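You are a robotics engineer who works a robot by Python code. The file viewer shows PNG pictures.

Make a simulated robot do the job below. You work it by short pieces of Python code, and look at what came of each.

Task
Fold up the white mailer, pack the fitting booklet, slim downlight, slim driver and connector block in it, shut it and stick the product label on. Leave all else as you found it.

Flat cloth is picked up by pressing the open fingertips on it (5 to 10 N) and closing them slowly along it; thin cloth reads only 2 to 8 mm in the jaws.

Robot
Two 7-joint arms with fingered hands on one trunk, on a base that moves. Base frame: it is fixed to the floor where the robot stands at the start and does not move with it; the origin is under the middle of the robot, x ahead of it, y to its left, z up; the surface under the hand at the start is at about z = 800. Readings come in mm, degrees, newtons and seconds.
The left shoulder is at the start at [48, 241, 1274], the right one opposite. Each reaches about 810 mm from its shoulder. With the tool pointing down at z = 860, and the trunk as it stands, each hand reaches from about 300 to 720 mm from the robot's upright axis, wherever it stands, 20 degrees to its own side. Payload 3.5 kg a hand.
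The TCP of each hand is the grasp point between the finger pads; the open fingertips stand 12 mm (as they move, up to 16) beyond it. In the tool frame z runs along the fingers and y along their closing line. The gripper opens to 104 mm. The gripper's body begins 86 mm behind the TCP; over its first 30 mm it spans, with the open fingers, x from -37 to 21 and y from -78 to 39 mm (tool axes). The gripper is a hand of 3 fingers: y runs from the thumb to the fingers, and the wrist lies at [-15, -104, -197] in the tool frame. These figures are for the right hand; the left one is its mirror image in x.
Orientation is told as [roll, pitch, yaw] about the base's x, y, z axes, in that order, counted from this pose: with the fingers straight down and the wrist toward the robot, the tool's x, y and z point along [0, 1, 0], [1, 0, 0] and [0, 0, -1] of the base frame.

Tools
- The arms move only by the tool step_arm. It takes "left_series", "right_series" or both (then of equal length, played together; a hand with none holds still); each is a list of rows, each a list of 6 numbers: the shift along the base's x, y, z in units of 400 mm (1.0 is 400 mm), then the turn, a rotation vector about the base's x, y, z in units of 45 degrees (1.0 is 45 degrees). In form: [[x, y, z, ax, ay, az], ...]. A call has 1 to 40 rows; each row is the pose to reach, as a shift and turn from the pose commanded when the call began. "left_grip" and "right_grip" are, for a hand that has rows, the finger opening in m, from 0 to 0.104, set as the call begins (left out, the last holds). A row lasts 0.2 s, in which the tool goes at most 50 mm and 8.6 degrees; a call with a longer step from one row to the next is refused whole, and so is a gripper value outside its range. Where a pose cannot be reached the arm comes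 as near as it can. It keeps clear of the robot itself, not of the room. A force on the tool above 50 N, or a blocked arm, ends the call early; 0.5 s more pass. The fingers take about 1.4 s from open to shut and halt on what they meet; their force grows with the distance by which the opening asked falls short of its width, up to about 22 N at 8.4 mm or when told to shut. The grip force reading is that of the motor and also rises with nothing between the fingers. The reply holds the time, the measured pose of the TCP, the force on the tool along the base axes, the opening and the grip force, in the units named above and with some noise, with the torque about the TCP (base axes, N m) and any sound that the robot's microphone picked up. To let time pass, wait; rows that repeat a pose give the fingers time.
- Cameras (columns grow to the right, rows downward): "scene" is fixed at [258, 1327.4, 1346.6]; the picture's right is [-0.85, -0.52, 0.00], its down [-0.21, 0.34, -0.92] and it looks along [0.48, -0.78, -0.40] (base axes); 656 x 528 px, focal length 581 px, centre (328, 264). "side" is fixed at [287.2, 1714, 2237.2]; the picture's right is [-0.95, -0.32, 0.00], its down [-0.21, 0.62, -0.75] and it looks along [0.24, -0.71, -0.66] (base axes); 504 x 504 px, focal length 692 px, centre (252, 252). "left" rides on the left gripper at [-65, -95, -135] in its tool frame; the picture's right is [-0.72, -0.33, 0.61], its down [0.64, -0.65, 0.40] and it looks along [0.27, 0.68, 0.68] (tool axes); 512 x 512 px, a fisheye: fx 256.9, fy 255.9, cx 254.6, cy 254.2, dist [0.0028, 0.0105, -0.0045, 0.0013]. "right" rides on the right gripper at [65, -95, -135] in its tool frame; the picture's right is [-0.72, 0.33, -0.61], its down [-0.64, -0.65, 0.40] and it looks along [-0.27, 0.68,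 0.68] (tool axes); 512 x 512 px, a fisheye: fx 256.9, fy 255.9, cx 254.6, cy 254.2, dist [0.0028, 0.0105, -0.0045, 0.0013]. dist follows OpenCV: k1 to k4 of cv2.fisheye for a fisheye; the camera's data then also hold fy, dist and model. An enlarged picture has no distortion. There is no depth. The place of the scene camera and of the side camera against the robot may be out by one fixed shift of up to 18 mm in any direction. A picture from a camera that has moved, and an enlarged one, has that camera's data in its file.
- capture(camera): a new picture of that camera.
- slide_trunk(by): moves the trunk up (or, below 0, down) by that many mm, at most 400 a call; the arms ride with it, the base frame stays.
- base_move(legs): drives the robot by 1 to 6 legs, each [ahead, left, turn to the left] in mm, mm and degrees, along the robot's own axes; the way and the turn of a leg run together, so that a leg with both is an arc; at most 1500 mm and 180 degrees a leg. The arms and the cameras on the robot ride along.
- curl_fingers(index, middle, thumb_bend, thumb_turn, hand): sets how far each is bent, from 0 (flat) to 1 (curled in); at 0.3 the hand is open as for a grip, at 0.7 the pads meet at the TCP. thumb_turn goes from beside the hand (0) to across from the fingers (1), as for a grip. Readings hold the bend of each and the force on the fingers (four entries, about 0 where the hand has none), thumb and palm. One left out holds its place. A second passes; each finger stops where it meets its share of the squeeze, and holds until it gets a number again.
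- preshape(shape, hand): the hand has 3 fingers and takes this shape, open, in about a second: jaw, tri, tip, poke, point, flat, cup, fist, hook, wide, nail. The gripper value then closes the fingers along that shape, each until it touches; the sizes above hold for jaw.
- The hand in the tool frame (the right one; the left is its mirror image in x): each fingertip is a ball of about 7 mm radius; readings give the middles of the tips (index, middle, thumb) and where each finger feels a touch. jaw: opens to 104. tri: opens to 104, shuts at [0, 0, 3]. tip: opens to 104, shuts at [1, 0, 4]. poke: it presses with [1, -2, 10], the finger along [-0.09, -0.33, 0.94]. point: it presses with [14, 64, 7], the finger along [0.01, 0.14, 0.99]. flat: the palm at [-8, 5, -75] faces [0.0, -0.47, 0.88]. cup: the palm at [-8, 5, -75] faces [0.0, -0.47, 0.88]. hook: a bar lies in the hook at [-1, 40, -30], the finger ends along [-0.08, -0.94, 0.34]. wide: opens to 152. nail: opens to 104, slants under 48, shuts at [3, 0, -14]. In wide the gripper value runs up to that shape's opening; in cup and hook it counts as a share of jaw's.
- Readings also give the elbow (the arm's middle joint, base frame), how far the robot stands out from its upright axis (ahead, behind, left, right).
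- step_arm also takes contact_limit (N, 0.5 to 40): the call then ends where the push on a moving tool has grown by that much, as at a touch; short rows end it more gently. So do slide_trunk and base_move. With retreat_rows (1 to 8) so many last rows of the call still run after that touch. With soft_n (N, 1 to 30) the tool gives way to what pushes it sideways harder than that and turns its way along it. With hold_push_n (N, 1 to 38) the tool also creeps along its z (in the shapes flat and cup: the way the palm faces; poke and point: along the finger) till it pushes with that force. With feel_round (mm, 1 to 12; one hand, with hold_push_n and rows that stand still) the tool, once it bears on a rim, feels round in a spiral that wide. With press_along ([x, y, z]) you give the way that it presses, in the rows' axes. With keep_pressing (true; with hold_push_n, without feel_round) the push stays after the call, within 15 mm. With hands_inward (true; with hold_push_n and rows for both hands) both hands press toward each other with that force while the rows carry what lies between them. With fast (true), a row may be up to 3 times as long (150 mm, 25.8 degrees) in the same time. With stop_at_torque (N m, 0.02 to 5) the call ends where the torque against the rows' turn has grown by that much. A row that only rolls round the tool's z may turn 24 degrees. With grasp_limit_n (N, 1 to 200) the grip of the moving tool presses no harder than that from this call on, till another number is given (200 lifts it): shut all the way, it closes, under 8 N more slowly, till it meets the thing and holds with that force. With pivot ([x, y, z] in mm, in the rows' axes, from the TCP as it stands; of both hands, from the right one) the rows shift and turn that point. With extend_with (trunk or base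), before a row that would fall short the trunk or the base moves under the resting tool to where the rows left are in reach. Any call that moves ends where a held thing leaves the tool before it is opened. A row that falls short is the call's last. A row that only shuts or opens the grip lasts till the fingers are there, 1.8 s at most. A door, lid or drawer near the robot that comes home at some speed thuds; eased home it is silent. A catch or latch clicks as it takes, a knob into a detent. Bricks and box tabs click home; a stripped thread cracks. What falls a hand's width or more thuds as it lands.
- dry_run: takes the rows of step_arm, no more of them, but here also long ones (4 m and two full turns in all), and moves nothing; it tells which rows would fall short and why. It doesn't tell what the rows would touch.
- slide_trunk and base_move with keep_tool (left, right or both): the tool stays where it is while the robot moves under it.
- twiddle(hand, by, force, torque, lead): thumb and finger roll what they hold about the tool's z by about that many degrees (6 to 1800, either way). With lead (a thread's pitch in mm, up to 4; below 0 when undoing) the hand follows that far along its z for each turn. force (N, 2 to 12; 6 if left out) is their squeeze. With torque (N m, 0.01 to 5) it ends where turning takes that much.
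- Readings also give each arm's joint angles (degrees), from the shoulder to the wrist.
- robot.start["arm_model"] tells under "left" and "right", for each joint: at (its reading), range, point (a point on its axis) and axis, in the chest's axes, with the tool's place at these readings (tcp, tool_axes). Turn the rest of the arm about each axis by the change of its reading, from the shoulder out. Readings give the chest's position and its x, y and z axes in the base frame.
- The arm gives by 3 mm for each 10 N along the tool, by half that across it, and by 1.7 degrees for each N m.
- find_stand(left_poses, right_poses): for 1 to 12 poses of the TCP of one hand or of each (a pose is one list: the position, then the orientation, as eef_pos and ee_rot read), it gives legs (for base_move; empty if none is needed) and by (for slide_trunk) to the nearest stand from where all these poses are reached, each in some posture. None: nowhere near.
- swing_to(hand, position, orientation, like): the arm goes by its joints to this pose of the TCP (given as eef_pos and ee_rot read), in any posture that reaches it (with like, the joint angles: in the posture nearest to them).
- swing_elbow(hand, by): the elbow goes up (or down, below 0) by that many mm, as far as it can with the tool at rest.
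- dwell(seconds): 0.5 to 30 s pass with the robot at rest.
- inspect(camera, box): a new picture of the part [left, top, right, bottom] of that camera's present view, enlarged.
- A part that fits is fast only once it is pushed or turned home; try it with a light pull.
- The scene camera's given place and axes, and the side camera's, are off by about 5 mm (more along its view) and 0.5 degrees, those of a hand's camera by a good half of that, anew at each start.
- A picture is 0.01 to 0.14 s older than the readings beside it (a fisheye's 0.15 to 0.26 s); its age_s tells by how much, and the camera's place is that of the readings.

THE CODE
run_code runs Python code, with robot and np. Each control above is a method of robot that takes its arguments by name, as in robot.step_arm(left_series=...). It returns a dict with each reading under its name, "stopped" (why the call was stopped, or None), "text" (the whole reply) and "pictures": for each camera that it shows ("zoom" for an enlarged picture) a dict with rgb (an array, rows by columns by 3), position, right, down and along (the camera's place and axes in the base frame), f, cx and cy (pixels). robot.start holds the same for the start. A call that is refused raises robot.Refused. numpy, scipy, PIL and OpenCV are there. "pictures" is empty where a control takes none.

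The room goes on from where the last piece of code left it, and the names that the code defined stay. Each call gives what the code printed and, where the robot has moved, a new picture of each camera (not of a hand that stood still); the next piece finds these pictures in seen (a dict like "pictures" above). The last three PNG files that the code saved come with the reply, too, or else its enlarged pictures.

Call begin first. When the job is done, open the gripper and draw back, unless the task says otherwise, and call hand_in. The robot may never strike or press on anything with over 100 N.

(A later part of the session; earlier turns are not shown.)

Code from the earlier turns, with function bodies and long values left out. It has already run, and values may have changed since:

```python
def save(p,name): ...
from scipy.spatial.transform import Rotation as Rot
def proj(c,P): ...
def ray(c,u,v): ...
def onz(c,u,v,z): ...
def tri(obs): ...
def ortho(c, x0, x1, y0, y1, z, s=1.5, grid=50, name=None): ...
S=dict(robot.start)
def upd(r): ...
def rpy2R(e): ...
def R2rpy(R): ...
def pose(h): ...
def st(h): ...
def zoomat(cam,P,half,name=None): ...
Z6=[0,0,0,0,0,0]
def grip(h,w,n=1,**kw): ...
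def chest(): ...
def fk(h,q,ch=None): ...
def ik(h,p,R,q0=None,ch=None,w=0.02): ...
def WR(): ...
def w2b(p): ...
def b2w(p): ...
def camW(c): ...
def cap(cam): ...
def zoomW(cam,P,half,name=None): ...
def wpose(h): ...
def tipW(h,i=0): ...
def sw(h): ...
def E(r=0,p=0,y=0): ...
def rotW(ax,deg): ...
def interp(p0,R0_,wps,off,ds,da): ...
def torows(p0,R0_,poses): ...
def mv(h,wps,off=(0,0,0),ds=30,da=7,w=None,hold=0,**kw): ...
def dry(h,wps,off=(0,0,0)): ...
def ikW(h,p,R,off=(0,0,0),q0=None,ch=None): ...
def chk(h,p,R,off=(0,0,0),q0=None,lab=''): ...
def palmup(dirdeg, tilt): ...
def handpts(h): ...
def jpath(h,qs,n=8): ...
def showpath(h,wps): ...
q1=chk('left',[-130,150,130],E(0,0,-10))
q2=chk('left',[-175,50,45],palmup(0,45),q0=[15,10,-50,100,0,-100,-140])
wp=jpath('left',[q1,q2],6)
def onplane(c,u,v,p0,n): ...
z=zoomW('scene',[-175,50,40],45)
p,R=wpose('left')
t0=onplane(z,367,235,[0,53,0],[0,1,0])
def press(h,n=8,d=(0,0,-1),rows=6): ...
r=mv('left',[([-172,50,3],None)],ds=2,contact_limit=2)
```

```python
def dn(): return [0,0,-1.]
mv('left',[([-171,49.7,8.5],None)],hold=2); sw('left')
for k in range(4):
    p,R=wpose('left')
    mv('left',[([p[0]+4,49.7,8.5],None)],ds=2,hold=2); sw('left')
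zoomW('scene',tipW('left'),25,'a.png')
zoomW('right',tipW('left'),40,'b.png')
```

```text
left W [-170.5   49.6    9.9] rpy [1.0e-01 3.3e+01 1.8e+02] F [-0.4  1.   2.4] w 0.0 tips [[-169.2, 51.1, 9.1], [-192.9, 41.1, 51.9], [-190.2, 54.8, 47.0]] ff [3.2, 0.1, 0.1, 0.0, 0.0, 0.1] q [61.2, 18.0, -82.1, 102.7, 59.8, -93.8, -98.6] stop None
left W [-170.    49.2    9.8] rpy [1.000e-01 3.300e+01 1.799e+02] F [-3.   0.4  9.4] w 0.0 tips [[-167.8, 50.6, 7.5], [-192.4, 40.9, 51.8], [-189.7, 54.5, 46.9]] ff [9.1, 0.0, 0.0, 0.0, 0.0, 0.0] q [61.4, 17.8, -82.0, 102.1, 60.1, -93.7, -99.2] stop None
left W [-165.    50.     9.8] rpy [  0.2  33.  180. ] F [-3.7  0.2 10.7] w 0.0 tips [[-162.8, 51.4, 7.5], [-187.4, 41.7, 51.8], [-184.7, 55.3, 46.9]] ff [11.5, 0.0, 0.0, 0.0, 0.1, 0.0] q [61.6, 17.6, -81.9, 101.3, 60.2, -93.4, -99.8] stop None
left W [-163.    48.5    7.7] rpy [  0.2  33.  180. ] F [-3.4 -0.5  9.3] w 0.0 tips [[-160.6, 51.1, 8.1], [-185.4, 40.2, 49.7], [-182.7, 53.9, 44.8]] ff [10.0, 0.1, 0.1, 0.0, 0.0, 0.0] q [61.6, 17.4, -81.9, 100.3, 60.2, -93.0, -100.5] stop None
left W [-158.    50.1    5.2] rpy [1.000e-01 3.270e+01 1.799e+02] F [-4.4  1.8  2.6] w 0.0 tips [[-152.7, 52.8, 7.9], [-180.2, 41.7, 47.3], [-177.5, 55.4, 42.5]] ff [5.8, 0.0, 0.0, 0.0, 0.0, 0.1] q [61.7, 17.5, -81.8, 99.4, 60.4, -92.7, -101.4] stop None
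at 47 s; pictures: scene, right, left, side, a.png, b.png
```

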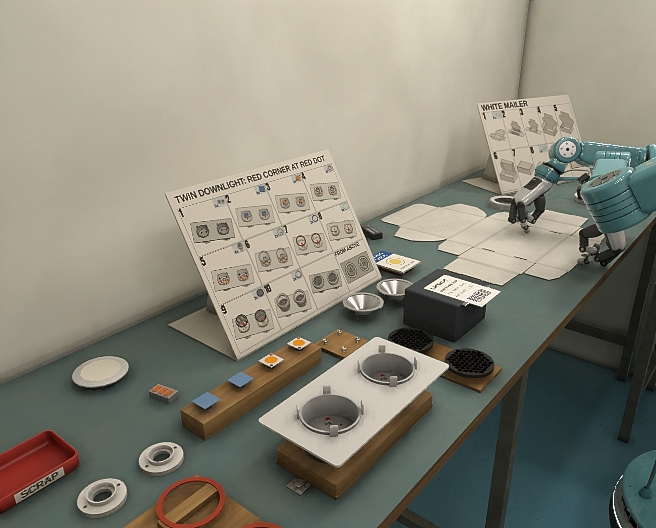

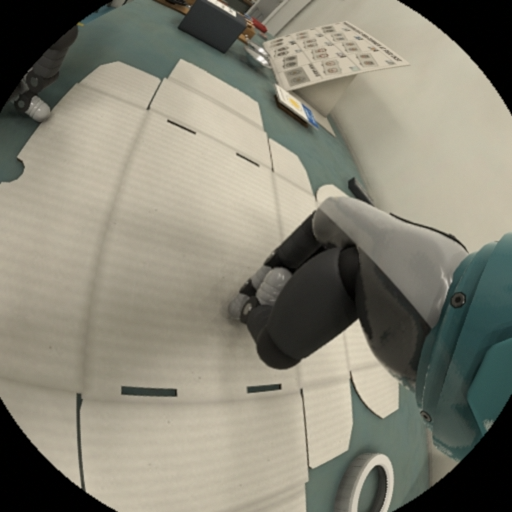

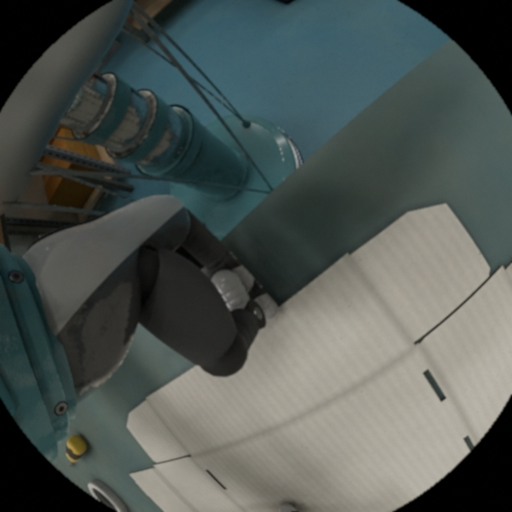

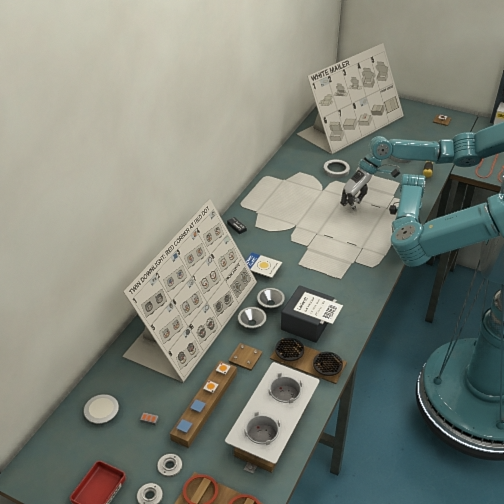

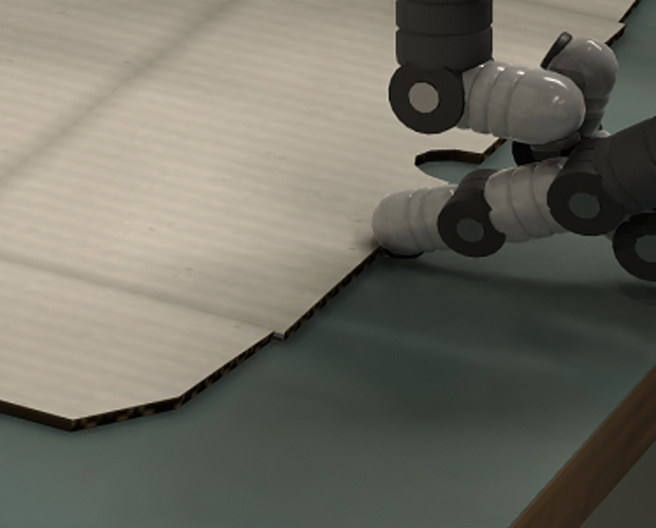

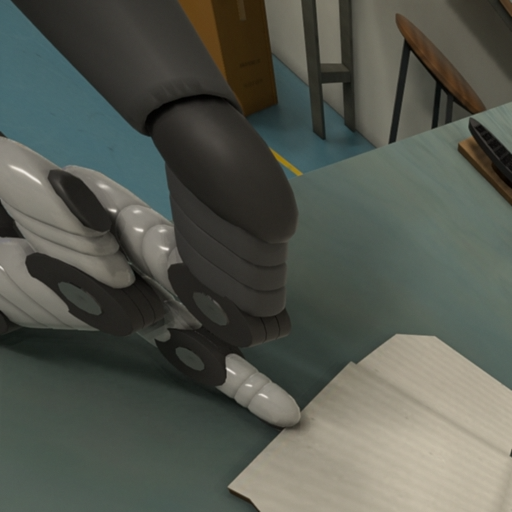

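```python
CMD={'left':None,'right':None}
def cmd(h):
    if CMD[h] is None: return wpose(h)
    p,R=wpose(h)
    if np.linalg.norm(p-CMD[h][0])>12: return p,R
    return CMD[h]
def mv(h,wps,off=(0,0,0),ds=30,da=7,w=None,hold=0,**kw):
    p0,Rs=cmd(h); ps=interp(p0,Rs,wps,off,ds,da); ps+= [ps[-1]]*hold
    r=None
    while ps:
        n=0
        while n<min(40,len(ps)) and np.degrees(np.linalg.norm(Rot.from_matrix(ps[n][1]@Rs.T).as_rotvec()))<170: n+=1
        a={h+'_series':torows(p0,Rs,ps[:n])}
        if w is not None: a[h+'_grip']=w/1000.; w=None
        r=upd(robot.step_arm(**a,**kw))
        for l in r['text'].split('\n'):
            if any(k in l.lower() for k in('sound','heard','short','click','thud','micro')): print('  >>',l)
        if r['stopped'] or 'short by' in r['text']:
            if r['stopped']: print('STOP:',r['stopped'][:110])
            CMD[h]=None; return r
        p0,Rs=ps[n-1]; ps=ps[n:]
    CMD[h]=(p0,Rs)
    if 'hold_push_n' in kw or 'soft_n' in kw: CMD[h]=None
    return r
def rel(h,d,**kw):
    p,R=cmd(h); return mv(h,[(p+np.asarray(d,float),R)],**kw)
def press(h,n=8,d=(0,0,-1),rows=6):
    r=upd(robot.step_arm(**{h+'_series':[Z6]*rows},hold_push_n=n,press_along=list(WR()@np.asarray(d,float)),keep_pressing=True)); CMD[h]=None; return r
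ortho(cap('right'),-200,200,-250,250,3,1.6,50,'c.png')
for k in range(3):
    rel('left',[1.5,0,5],ds=2,hold=2); sw('left')
zoomW('scene',tipW('left'),25,'a.png')
zoomW('right',tipW('left'),40,'b.png')
```

```text
left W [-154.4   50.9   12.3] rpy [1.00e-01 3.28e+01 1.80e+02] F [ 0.2 -0.5 -1.4] w 0.0 tips [[-151.9, 52.3, 10.3], [-176.6, 42.5, 54.4], [-173.9, 56.2, 49.5]] ff [0.0, 0.0, 0.0, 0.1, 0.0, 0.0] q [62.2, 17.6, -81.4, 99.5, 60.8, -93.2, -101.5] stop None
left W [-151.4   50.7   16.1] rpy [1.00e-01 3.29e+01 1.80e+02] F [0.3 0.5 0. ] w 0.0 tips [[-148.9, 52.1, 14.1], [-173.7, 42.3, 58.1], [-171.1, 55.9, 53.3]] ff [0.0, 0.0, 0.1, 0.1, 0.0, 0.1] q [62.7, 17.5, -81.0, 99.5, 61.4, -93.6, -101.6] stop None
left W [-150.2   51.1   21.4] rpy [ 1.000e-01  3.280e+01 -1.799e+02] F [-0.2 -0.  -0.4] w 0.0 tips [[-147.7, 52.5, 19.4], [-172.4, 42.7, 63.5], [-169.8, 56.4, 58.6]] ff [0.1, 0.0, 0.1, 0.0, 0.0, 0.0] q [63.2, 17.5, -80.6, 99.6, 61.9, -94.1, -101.6] stop None
at 52 s; pictures: scene, left, side, c.png, a.png, b.png
```

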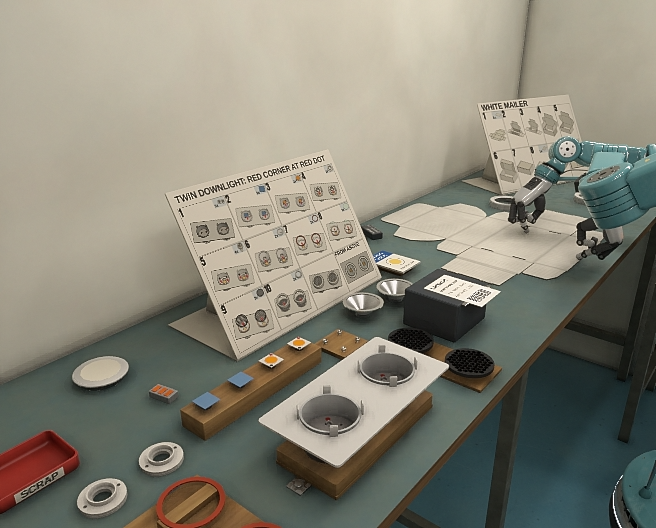

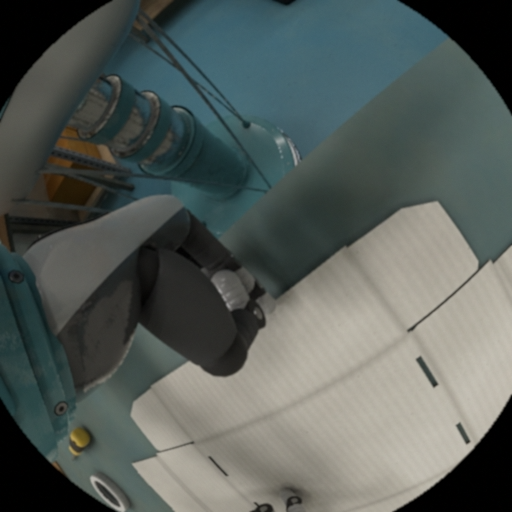

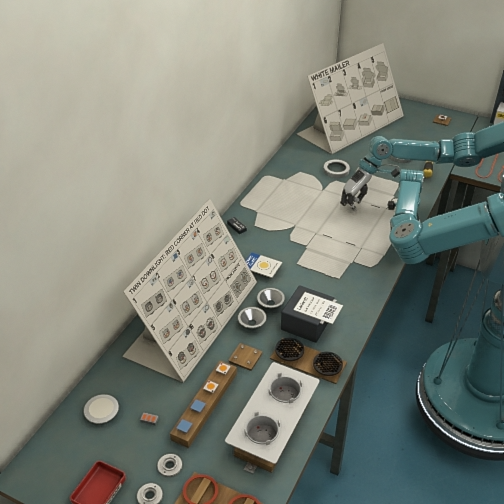

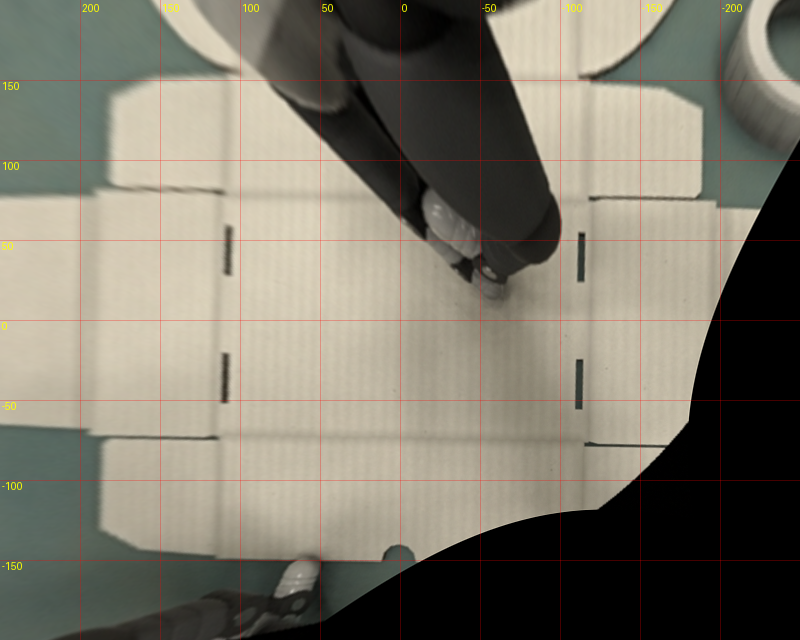

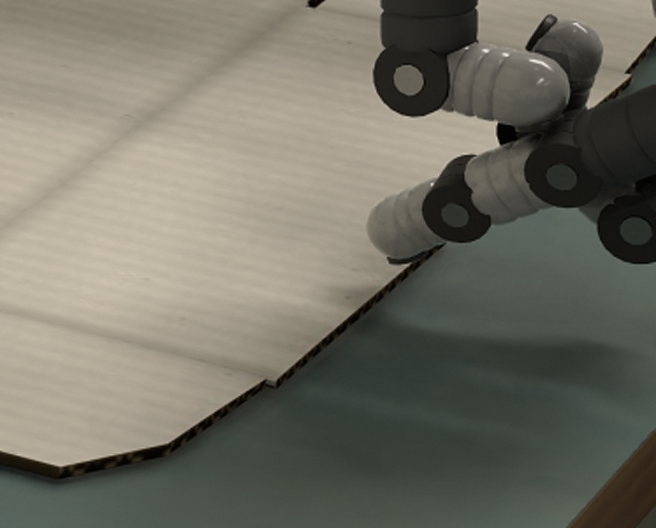

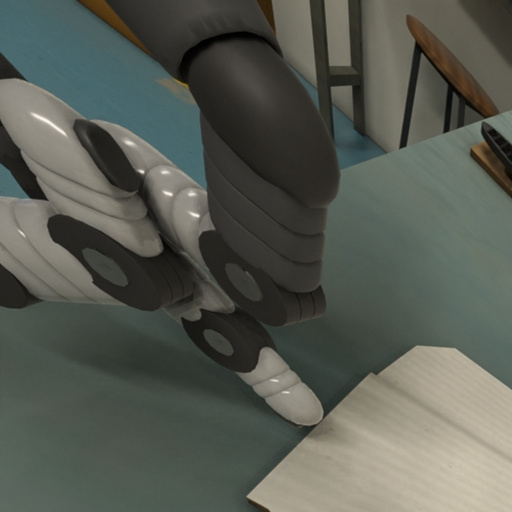

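```python
rel('right',[0,0,15]); 
mv('right',[([25,20,30],E(0,0,60))]); 
mv('right',[([25,20,5],None)],ds=3,contact_limit=2); press('right',12); sw('right')
rel('left',[-20,0,25])
Rl=E(0,0,-90)
q=chk('left',[-168,28,30],Rl)
mv('left',jpath('left',[q],6)); sw('left')
mv('left',[([-168,28,3],Rl)],ds=2,contact_limit=1.5); sw('left')
zoomW('scene',tipW('left'),25,'a.png')
zoomW('left',tipW('left'),60,'b.png')
```

```text
STOP: stopped in row 6 (right hand): the force on the tool changed by as much as was asked; the commanded pose now l
right W [25.1 23.5 12.7] rpy [ 0.1 -0.3 60.4] F [2.5 2.  9.7] w 0.2 tips [[20.9, 22.7, 10.6], [30.7, 14.5, 59.1], [19.2, 22.8, 54.1]] ff [10.1, 0.0, 0.0, 0.1, 0.0, 0.1] q [55.4, -1.2, -40.8, 53.0, 47.4, -60.6, -32.3] stop None
 left err 0.0 0.0 q [ 40.  24. -50. 104.  63. -75. -36.] elbow [-330.  343.  173.] wrist [-153.  132.  227.]
left W [-163.7   29.5   29.5] rpy [  0.2   0.  -89.8] F [-0.6 -0.4  0.5] w 0.0 tips [[-165.1, 30.5, 26.5], [-155.4, 33.6, 76.9], [-169.1, 33.2, 71.4]] ff [0.0, 0.0, 0.0, 0.1, 0.0, 0.1] q [41.4, 25.0, -52.1, 103.5, 63.7, -73.4, -35.5] stop None
STOP: stopped in row 12 (left hand): the force on the tool changed by as much as was asked; the commanded pose now l
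left W [-165.3   29.9   12. ] rpy [  0.2   0.1 -89.9] F [0.5 0.5 1.9] w 0.0 tips [[-167.6, 29.6, 9.1], [-157.0, 33.9, 59.4], [-170.9, 32.6, 52.7]] ff [1.6, 0.0, 0.1, 0.0, 0.1, 0.0] q [40.2, 24.7, -52.8, 101.2, 63.0, -71.3, -37.8] stop stopped in row 12 (left hand): the force on the tool changed by as much as was asked; the commanded pose now lies on the row's line, as far along as the tool got
at 66 s; pictures: scene, right, left, side, a.png, b.png
```

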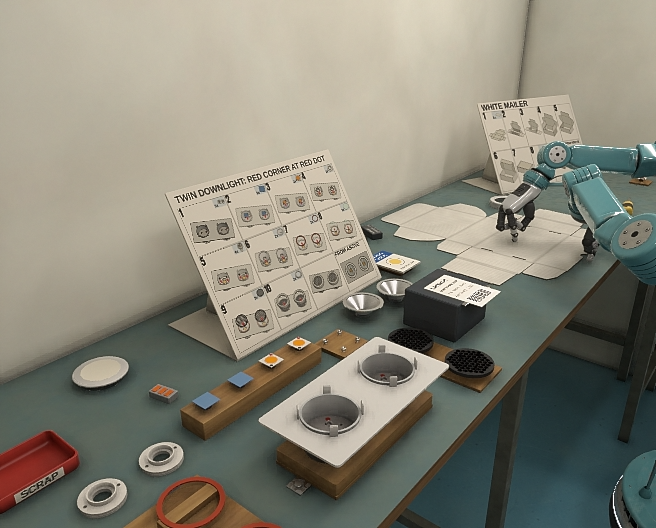

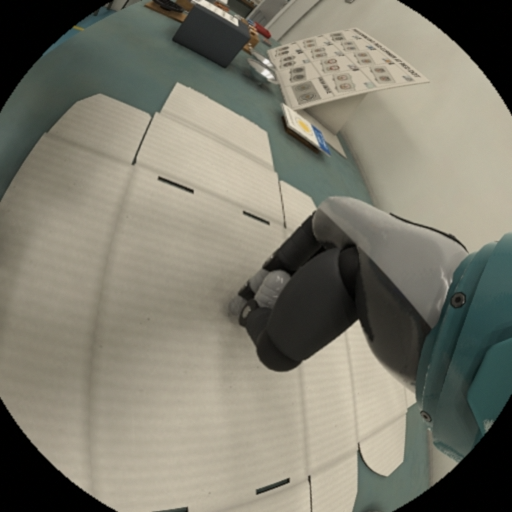

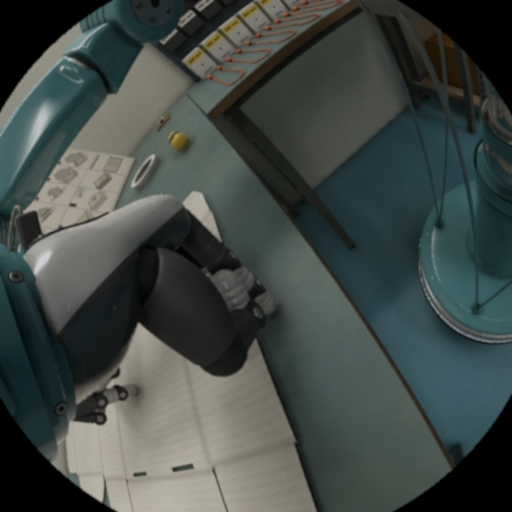

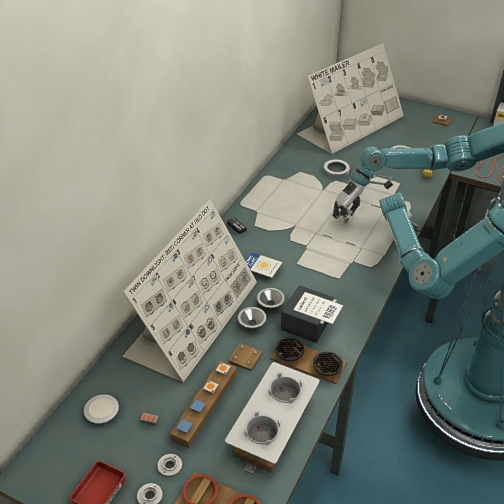

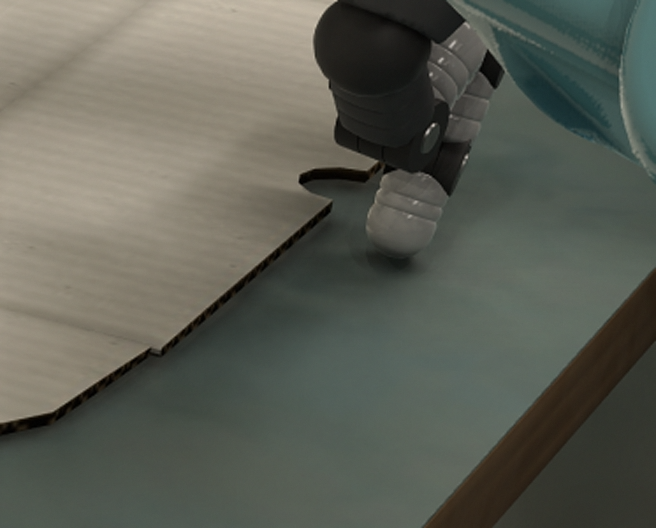

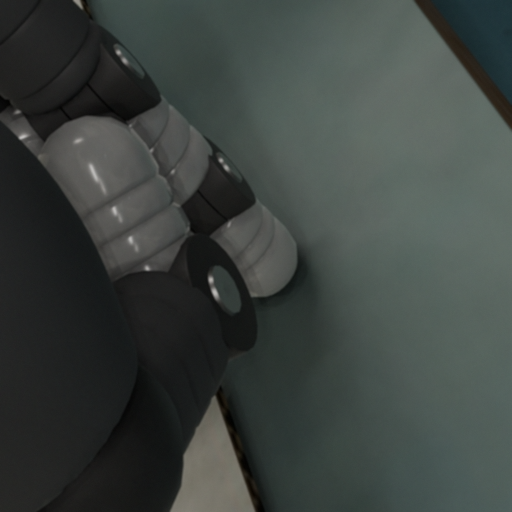

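```python
def cmd(h):
    p,R=wpose(h)
    if CMD[h] is None: return p,R
    if np.linalg.norm(p-CMD[h][0])>12: return p,R
    if np.linalg.norm(S[h+'_ft_force'])<1.6 and max(S[h+'_finger forces'])<0.4 and np.linalg.norm(p-CMD[h][0])>1.8: return p,R
    return CMD[h]
def wv(d): return list(WR()@np.asarray(d,float))
rel('left',[0,0,0.7],hold=1); sw('left')
rel('left',[18,0,0],ds=1.5,contact_limit=3); sw('left')
rel('left',[0,0,0],hold=3,hold_push_n=4,press_along=wv([1,0,0]),keep_pressing=True); sw('left')
zoomW('scene',tipW('left'),25,'a.png')
rel('left',[1,0,12],ds=1.5,hold_push_n=4,press_along=wv([1,0,0])); sw('left')
zoomW('scene',tipW('left'),25,'b.png')
```

```text
left W [-163.9   29.6   11.9] rpy [  0.2   0.1 -89.9] F [ 0.   0.  -0.3] w 0.0 tips [[-166.2, 32.5, 10.6], [-155.5, 33.6, 59.3], [-171.2, 33.6, 53.3]] ff [0.1, 0.1, 0.0, 0.0, 0.1, 0.0] q [40.3, 24.6, -52.9, 101.1, 63.0, -71.3, -37.8] stop None
STOP: stopped in row 12 (left hand): the force on the tool changed by as much as was asked; the commanded pose now l
left W [-151.4   30.5   11.7] rpy [  0.1   0.1 -89.9] F [-3.1 -0.2  1.1] w 0.0 tips [[-153.4, 30.2, 8.6], [-143.0, 34.5, 59.1], [-158.7, 34.5, 53.1]] ff [2.8, 0.1, 0.0, 0.0, 0.1, 0.0] q [41.9, 23.5, -52.5, 97.7, 64.4, -71.5, -39.8] stop stopped in row 12 (left hand): the force on the tool changed by as much as was asked; the commanded pose now lies on the row's line, as far along as the tool got
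left W [-151.3   30.8   11.6] rpy [ -0.1   0.1 -90. ] F [-3.3  0.4 -0.9] w 0.0 tips [[-153.3, 30.5, 8.5], [-142.7, 34.8, 59.0], [-158.4, 34.8, 53.0]] ff [3.2, 0.0, 0.1, 0.1, 0.0, 0.0] q [42.0, 23.5, -52.5, 97.6, 64.5, -71.7, -39.8] stop None
left W [-144.6   29.1   23.4] rpy [  0.1   0.  -89.9] F [-0.4  0.2  0.1] w 0.0 tips [[-146.6, 28.8, 20.3], [-136.2, 33.2, 70.8], [-151.9, 33.2, 64.8]] ff [0.0, 0.0, 0.0, 0.0, 0.0, 0.0] q [43.3, 23.3, -52.0, 97.9, 65.2, -72.8, -39.1] stop None
at 73 s; pictures: scene, left, side, a.png, b.png
```

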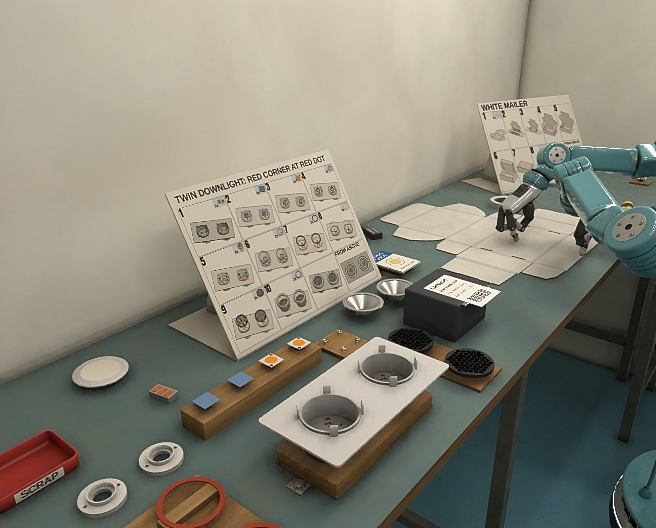

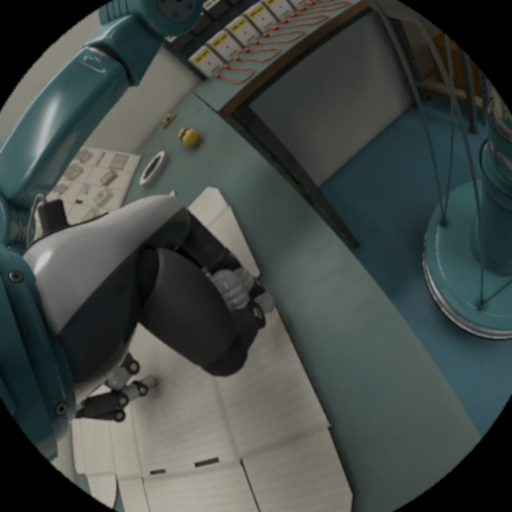

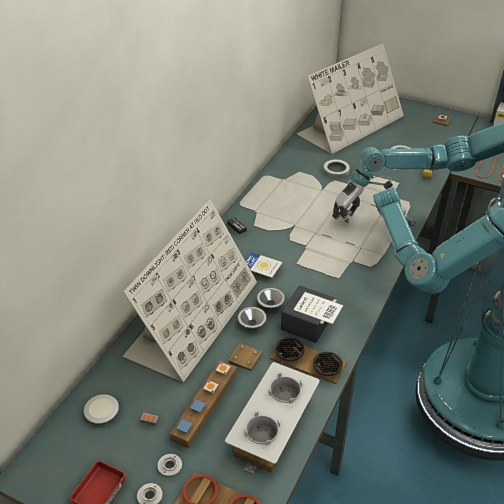

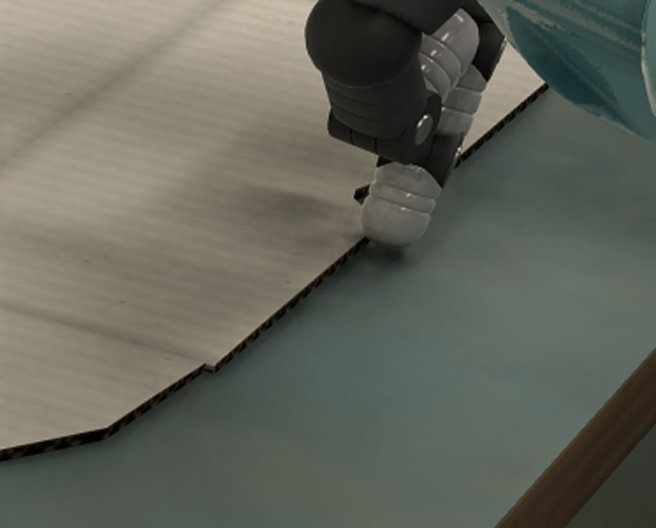

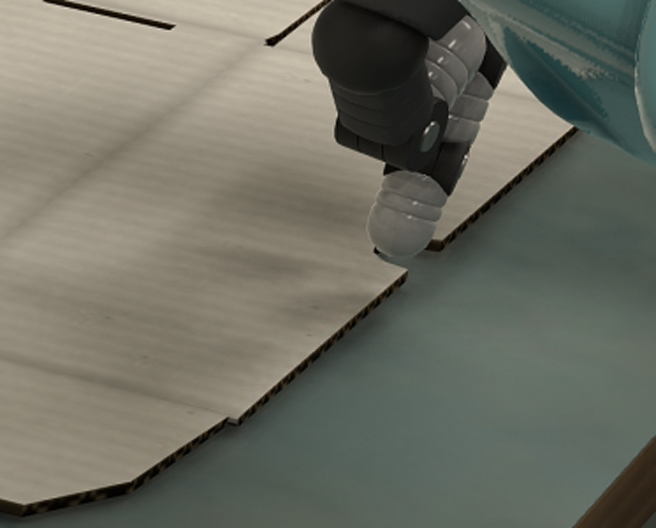

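```python
mv('left',[([-150,40,60],None)])
Rl=E(0,-6,-20)
q=chk('left',[-140,40,50],Rl)
mv('left',jpath('left',[q],6))
upd(robot.preshape(shape='nail',hand='left')); grip('left',47,3); sw('left'); print(S['left_fingertips'])
TH=np.array(S['left_fingertips'][2])
mv('left',[([-168,40,22],Rl)],off=TH); sw('left')
mv('left',[([-168,40,3],Rl)],off=TH,ds=2,contact_limit=2); sw('left')
zoomW('scene',tipW('left',2),25,'a.png')
zoomW('left',tipW('left',2),60,'b.png')
```

```text
left err 0.0 0.0 q [ 17.  11. -40. 122.  -2. -83.  24.] elbow [-426.  277.  111.] wrist [-252.   97.  235.]
left W [-139.1   41.8   50.2] rpy [ -0.1  -6.  -20.2] F [0.4 0.3 0.4] w 47.1 tips [[-112.3, 31.1, 67.7], [-144.7, 53.0, 96.9], [-170.8, 51.7, 61.2]] ff [0.1, 0.1, 0.0, 0.0, 0.0, 0.1] q [23.2, 17.2, -46.9, 122.2, 1.9, -82.5, 32.9] stop None
[[-0.8, 30.6, -14.4], [8.5, -4.1, -47.4], [-1.7, -31.8, -14.4]]
left W [-136.3   30.3   10.7] rpy [ -0.   -5.9 -19.7] F [ 0.1 -1.4 -0.1] w 46.5 tips [[-110.6, 19.4, 27.0], [-141.9, 41.3, 57.4], [-168.1, 39.8, 21.8]] ff [0.1, 0.0, 0.1, 0.0, 0.0, 0.0] q [20.9, 15.8, -48.8, 115.3, -2.1, -75.5, 34.3] stop None
STOP: stopped in row 9 (left hand): the force on the tool changed by as much as was asked; the commanded pose now li
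left W [-136.1   30.8   -4. ] rpy [ -0.   -5.9 -19.7] F [-0.3  0.5 -0.4] w 46.9 tips [[-110.4, 19.9, 12.3], [-141.6, 41.8, 42.7], [-167.5, 40.6, 6.2]] ff [0.0, 0.0, 0.0, 0.0, 0.0, 0.0] q [20.1, 16.0, -49.0, 113.2, -2.9, -72.7, 34.6] stop stopped in row 9 (left hand): the force on the tool changed by as much as was asked; the commanded pose now lies on the row's line, as far along as the tool got
at 84 s; pictures: scene, left, side, a.png, b.png
```

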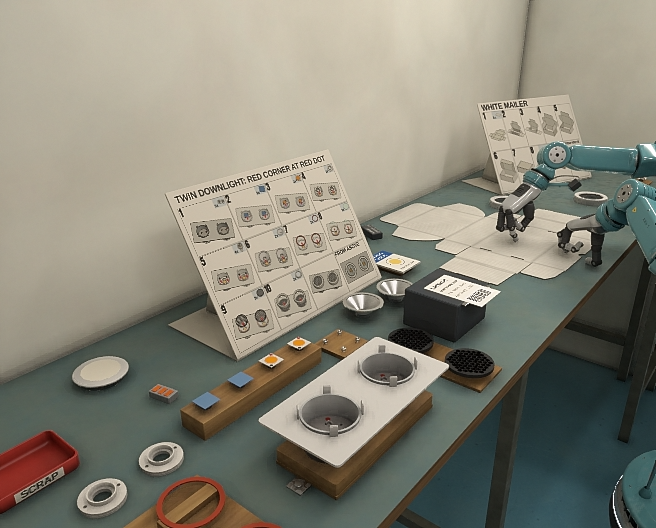

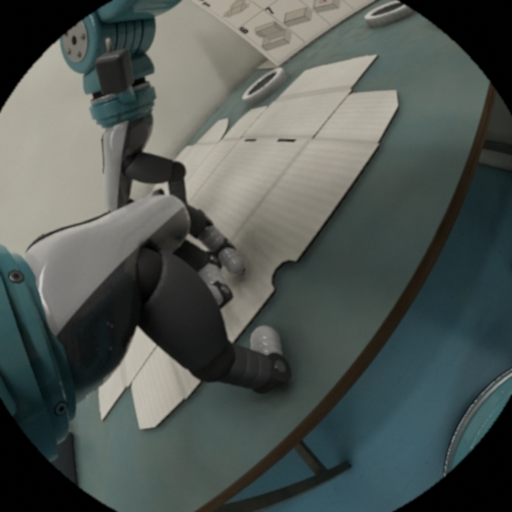

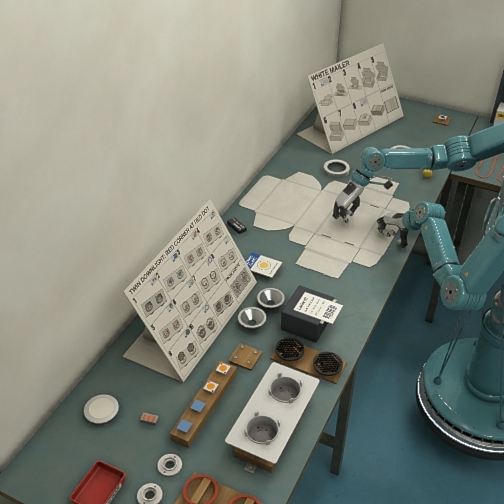

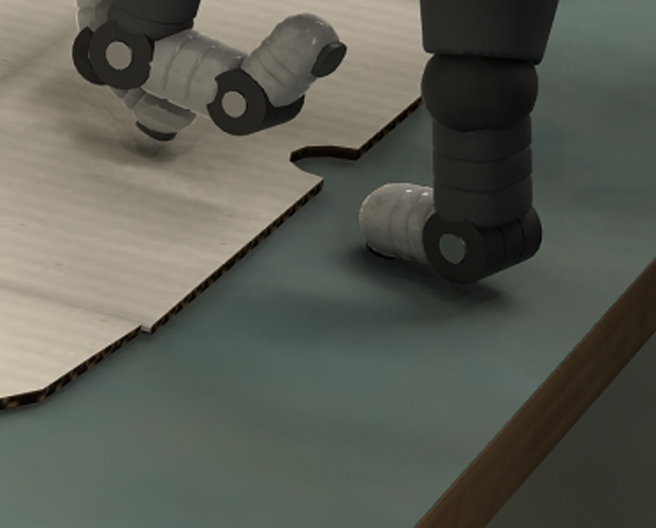

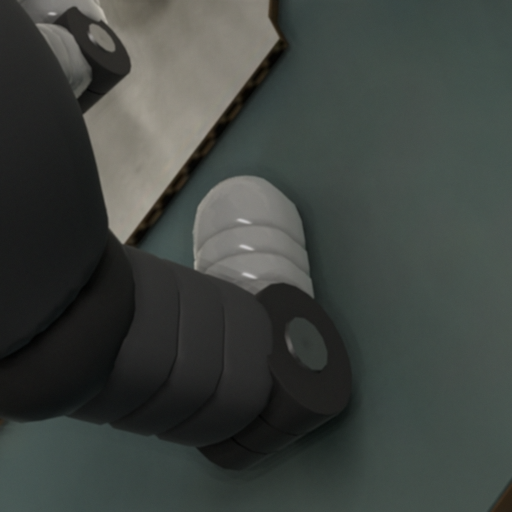

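```python
rel('left',[0,0,-1.2],hold=2); sw('left')
rel('left',[6,0,0],ds=2,hold=1); sw('left')
for k in range(5):
    rel('left',[2,0,0],ds=1,hold=2); sw('left')
    if (np.array(S['left_ft_force'])@WR())[0]<-4.5: break
zoomW('scene',tipW('left',2),25,'a.png')
zoomW('left',tipW('left',2),60,'b.png')
```

```text
left W [-136.1   30.5   -4.4] rpy [ -0.1  -5.9 -19.7] F [-0.6 -0.4  2.7] w 46.9 tips [[-110.4, 19.6, 11.9], [-141.7, 41.6, 42.3], [-166.9, 40.3, 7.9]] ff [0.0, 0.0, 0.1, 0.0, 3.1, 0.1] q [20.1, 15.9, -49.0, 113.1, -2.8, -72.7, 34.6] stop None
left W [-130.9   29.8   -3.6] rpy [ -0.1  -5.6 -19.6] F [-1.3  0.4  3.4] w 47.2 tips [[-105.1, 18.9, 12.5], [-136.2, 40.8, 43.2], [-162.4, 39.6, 7.0]] ff [0.0, 0.1, 0.1, 0.0, 3.9, 0.0] q [20.9, 15.5, -48.7, 111.9, -2.1, -72.5, 34.2] stop None
left W [-130.1   29.1   -1.8] rpy [ -0.2  -5.7 -19.6] F [-0.3 -0.3  3.3] w 47.2 tips [[-104.3, 18.2, 14.4], [-135.5, 40.2, 44.9], [-161.6, 39.0, 8.8]] ff [0.1, 0.0, 0.0, 0.0, 4.1, 0.1] q [21.1, 15.4, -48.6, 111.8, -2.0, -72.4, 34.2] stop None
left W [-126.4   28.8   -3.6] rpy [ -0.   -5.9 -19.7] F [-0.3 -1.   2.4] w 47.2 tips [[-100.7, 17.9, 12.7], [-132.0, 39.9, 43.1], [-158.0, 38.8, 6.9]] ff [0.0, 0.1, 0.0, 0.0, 2.2, 0.0] q [21.3, 15.3, -48.5, 111.4, -1.9, -72.2, 34.1] stop None
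left W [-125.1   29.3   -2.8] rpy [ -0.1  -5.7 -19.7] F [-1.5  0.4  4.9] w 47.2 tips [[-99.3, 18.4, 13.4], [-130.5, 40.4, 43.9], [-155.5, 39.7, 8.8]] ff [0.0, 0.0, 0.1, 0.1, 4.3, 0.1] q [21.6, 15.2, -48.4, 110.9, -1.6, -72.0, 33.9] stop None
left W [-122.8   30.9   -3.4] rpy [ -0.1  -5.7 -19.7] F [-0.2 -0.7  1.7] w 47.7 tips [[-97.0, 20.0, 12.8], [-128.2, 42.0, 43.3], [-153.5, 41.4, 6.9]] ff [0.0, 0.1, 0.1, 0.0, 2.2, 0.0] q [21.8, 15.2, -48.3, 110.7, -1.4, -71.9, 33.8] stop None
left W [-121.    30.7   -3.4] rpy [ -0.1  -5.7 -19.7] F [0.4 0.3 2.1] w 46.5 tips [[-95.3, 19.8, 12.8], [-126.4, 41.7, 43.3], [-150.8, 41.9, 7.7]] ff [0.0, 0.0, 0.1, 0.0, 1.6, 0.0] q [22.1, 15.1, -48.2, 110.3, -1.2, -71.8, 33.7] stop None
at 91 s; pictures: scene, left, side, a.png, b.png
```

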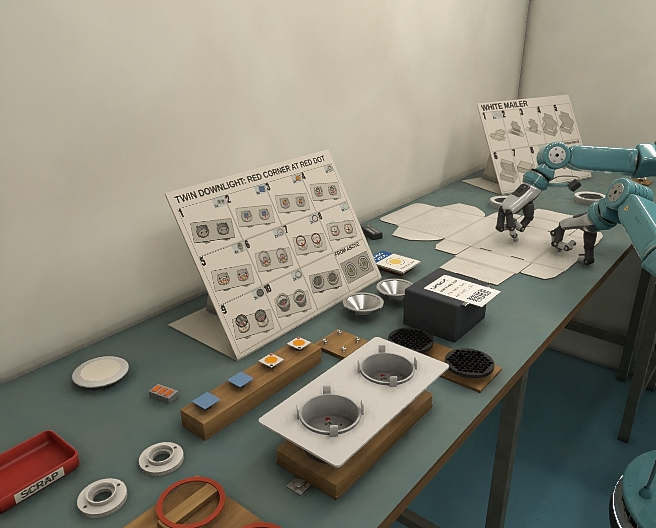

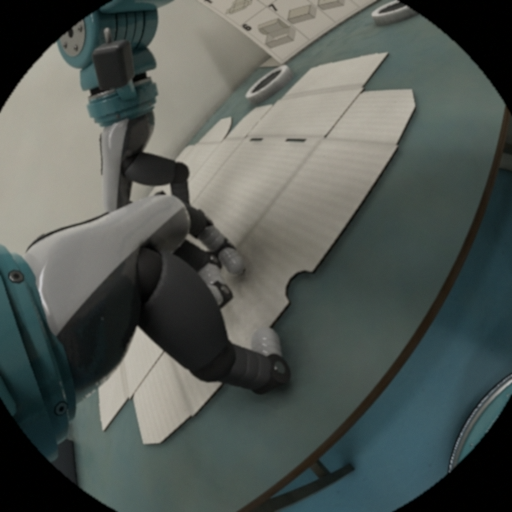

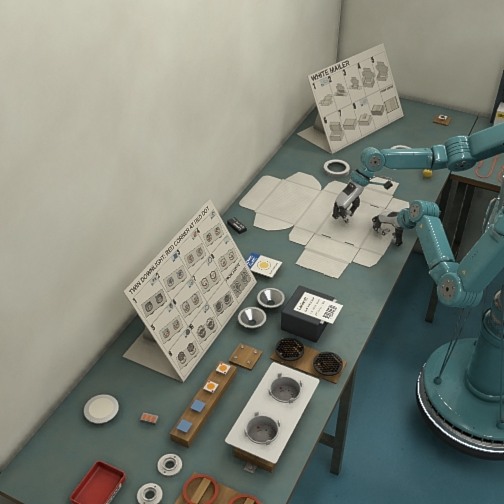

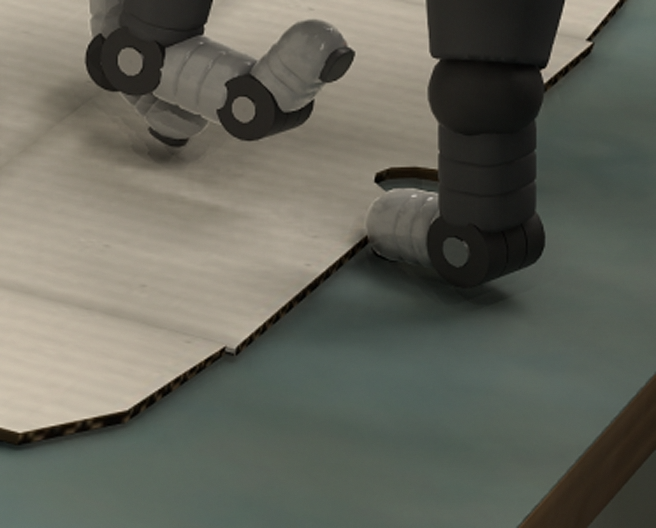

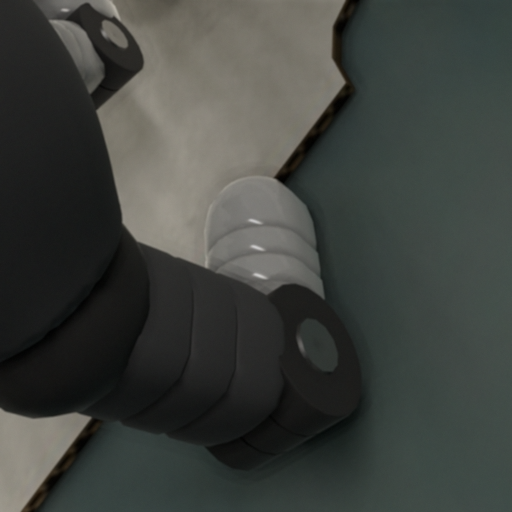

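```python
def FW(h): return np.array(S[h+'_ft_force'])@WR()
for k in range(4):
    rel('left',[2,0,0],ds=1,hold=3); sw('left')
    if FW('left')[0]<-4: break
zoomW('scene',tipW('left',2),25,'a.png')
zoomW('left',tipW('left',2),60,'b.png')
```

```text
left W [-119.    29.3   -3.2] rpy [  0.1  -5.7 -19.8] F [-1.   2.1  4.6] w 47.0 tips [[-93.3, 18.3, 13.0], [-124.5, 40.2, 43.6], [-149.9, 39.6, 7.7]] ff [0.0, 0.0, 0.0, 0.0, 5.1, 0.0] q [22.4, 14.9, -48.1, 109.9, -0.9, -71.7, 33.5] stop None
left W [-118.    28.3   -3.4] rpy [  0.   -5.6 -19.8] F [-4.   2.   5.5] w 48.0 tips [[-92.2, 17.4, 12.7], [-123.3, 39.3, 43.4], [-148.9, 38.6, 7.6]] ff [0.1, 0.1, 0.0, 0.0, 8.2, 0.0] q [22.6, 14.8, -48.1, 109.7, -0.7, -71.7, 33.4] stop None
left W [-117.9   28.1   -2.9] rpy [ -0.1  -5.6 -19.8] F [-7.6  1.3  5.6] w 47.0 tips [[-92.1, 17.1, 13.2], [-123.2, 39.1, 43.9], [-148.7, 38.3, 8.1]] ff [0.0, 0.0, 0.0, 0.1, 13.3, 0.0] q [22.8, 14.7, -48.0, 109.4, -0.6, -71.7, 33.4] stop None
at 95 s; pictures: scene, side, a.png, b.png
```

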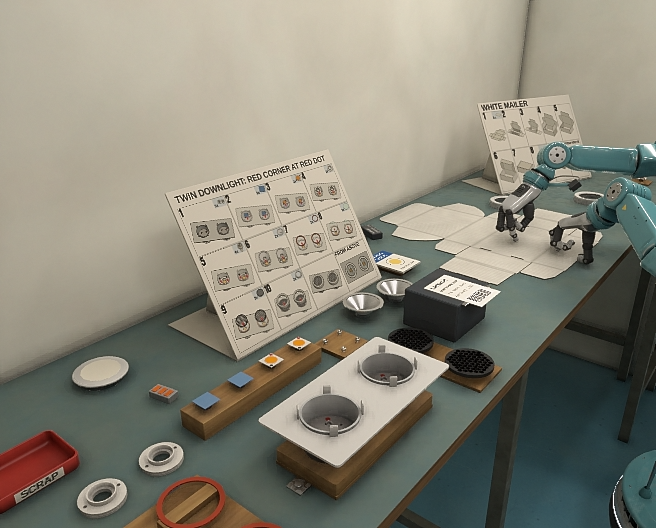

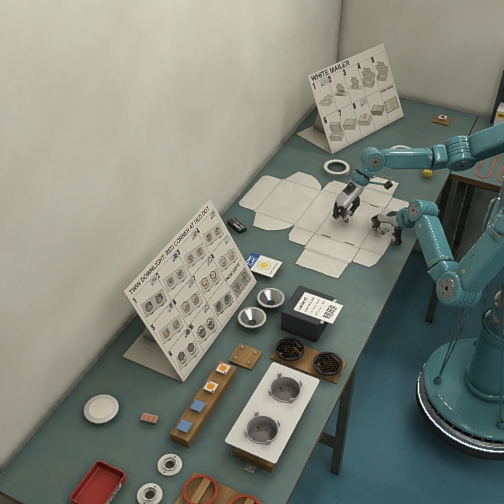

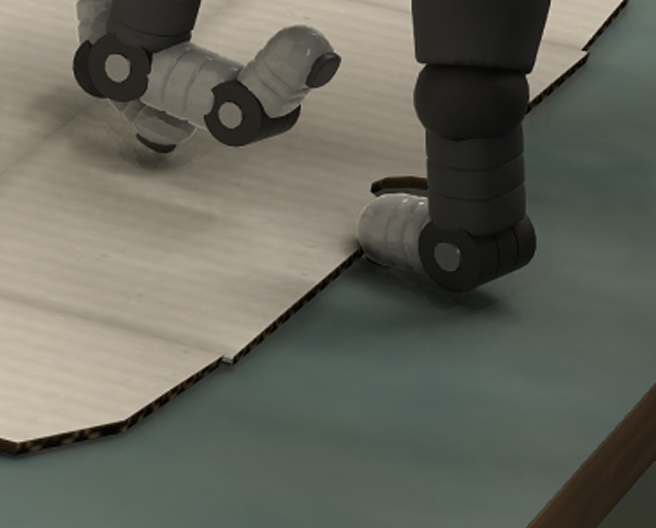

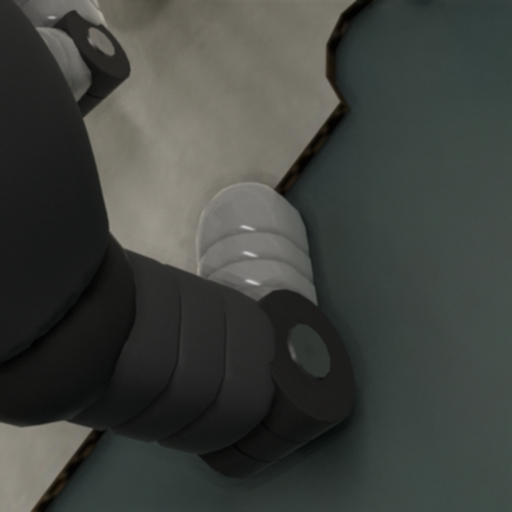

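```python
for k in range(3):
    rel('left',[0.3,0,3.5],ds=1,hold=2); sw('left')
zoomW('scene',tipW('left',2),25,'a.png')
zoomW('left',tipW('left',2),60,'b.png')
```

```text
left W [-116.8   29.7   -2.6] rpy [ -0.1  -5.7 -19.8] F [-6.5  0.2 -0.4] w 46.6 tips [[-91.0, 18.8, 13.6], [-122.1, 40.8, 44.1], [-147.1, 39.6, 8.2]] ff [0.1, 0.0, 0.1, 0.0, 9.2, 0.0] q [22.8, 14.8, -47.9, 109.6, -0.5, -71.8, 33.4] stop None
left W [-115.7   29.8    0.8] rpy [ -0.1  -5.8 -19.8] F [-4.4 -1.2 -0.1] w 47.2 tips [[-90.0, 18.8, 17.0], [-121.1, 40.8, 47.5], [-146.0, 39.6, 11.5]] ff [0.0, 0.0, 0.0, 0.0, 7.1, 0.0] q [22.9, 14.8, -47.8, 110.1, -0.4, -72.4, 33.3] stop None
left W [-116.2   30.     5.6] rpy [ -0.1  -5.8 -19.8] F [-5.1 -2.  -1.1] w 46.8 tips [[-90.5, 19.1, 21.8], [-121.6, 41.1, 52.3], [-147.1, 40.1, 17.6]] ff [0.0, 0.0, 0.1, 0.0, 6.9, 0.0] q [23.0, 14.8, -47.7, 110.6, -0.2, -72.9, 33.2] stop None
at 100 s; pictures: scene, left, side, a.png, b.png
```

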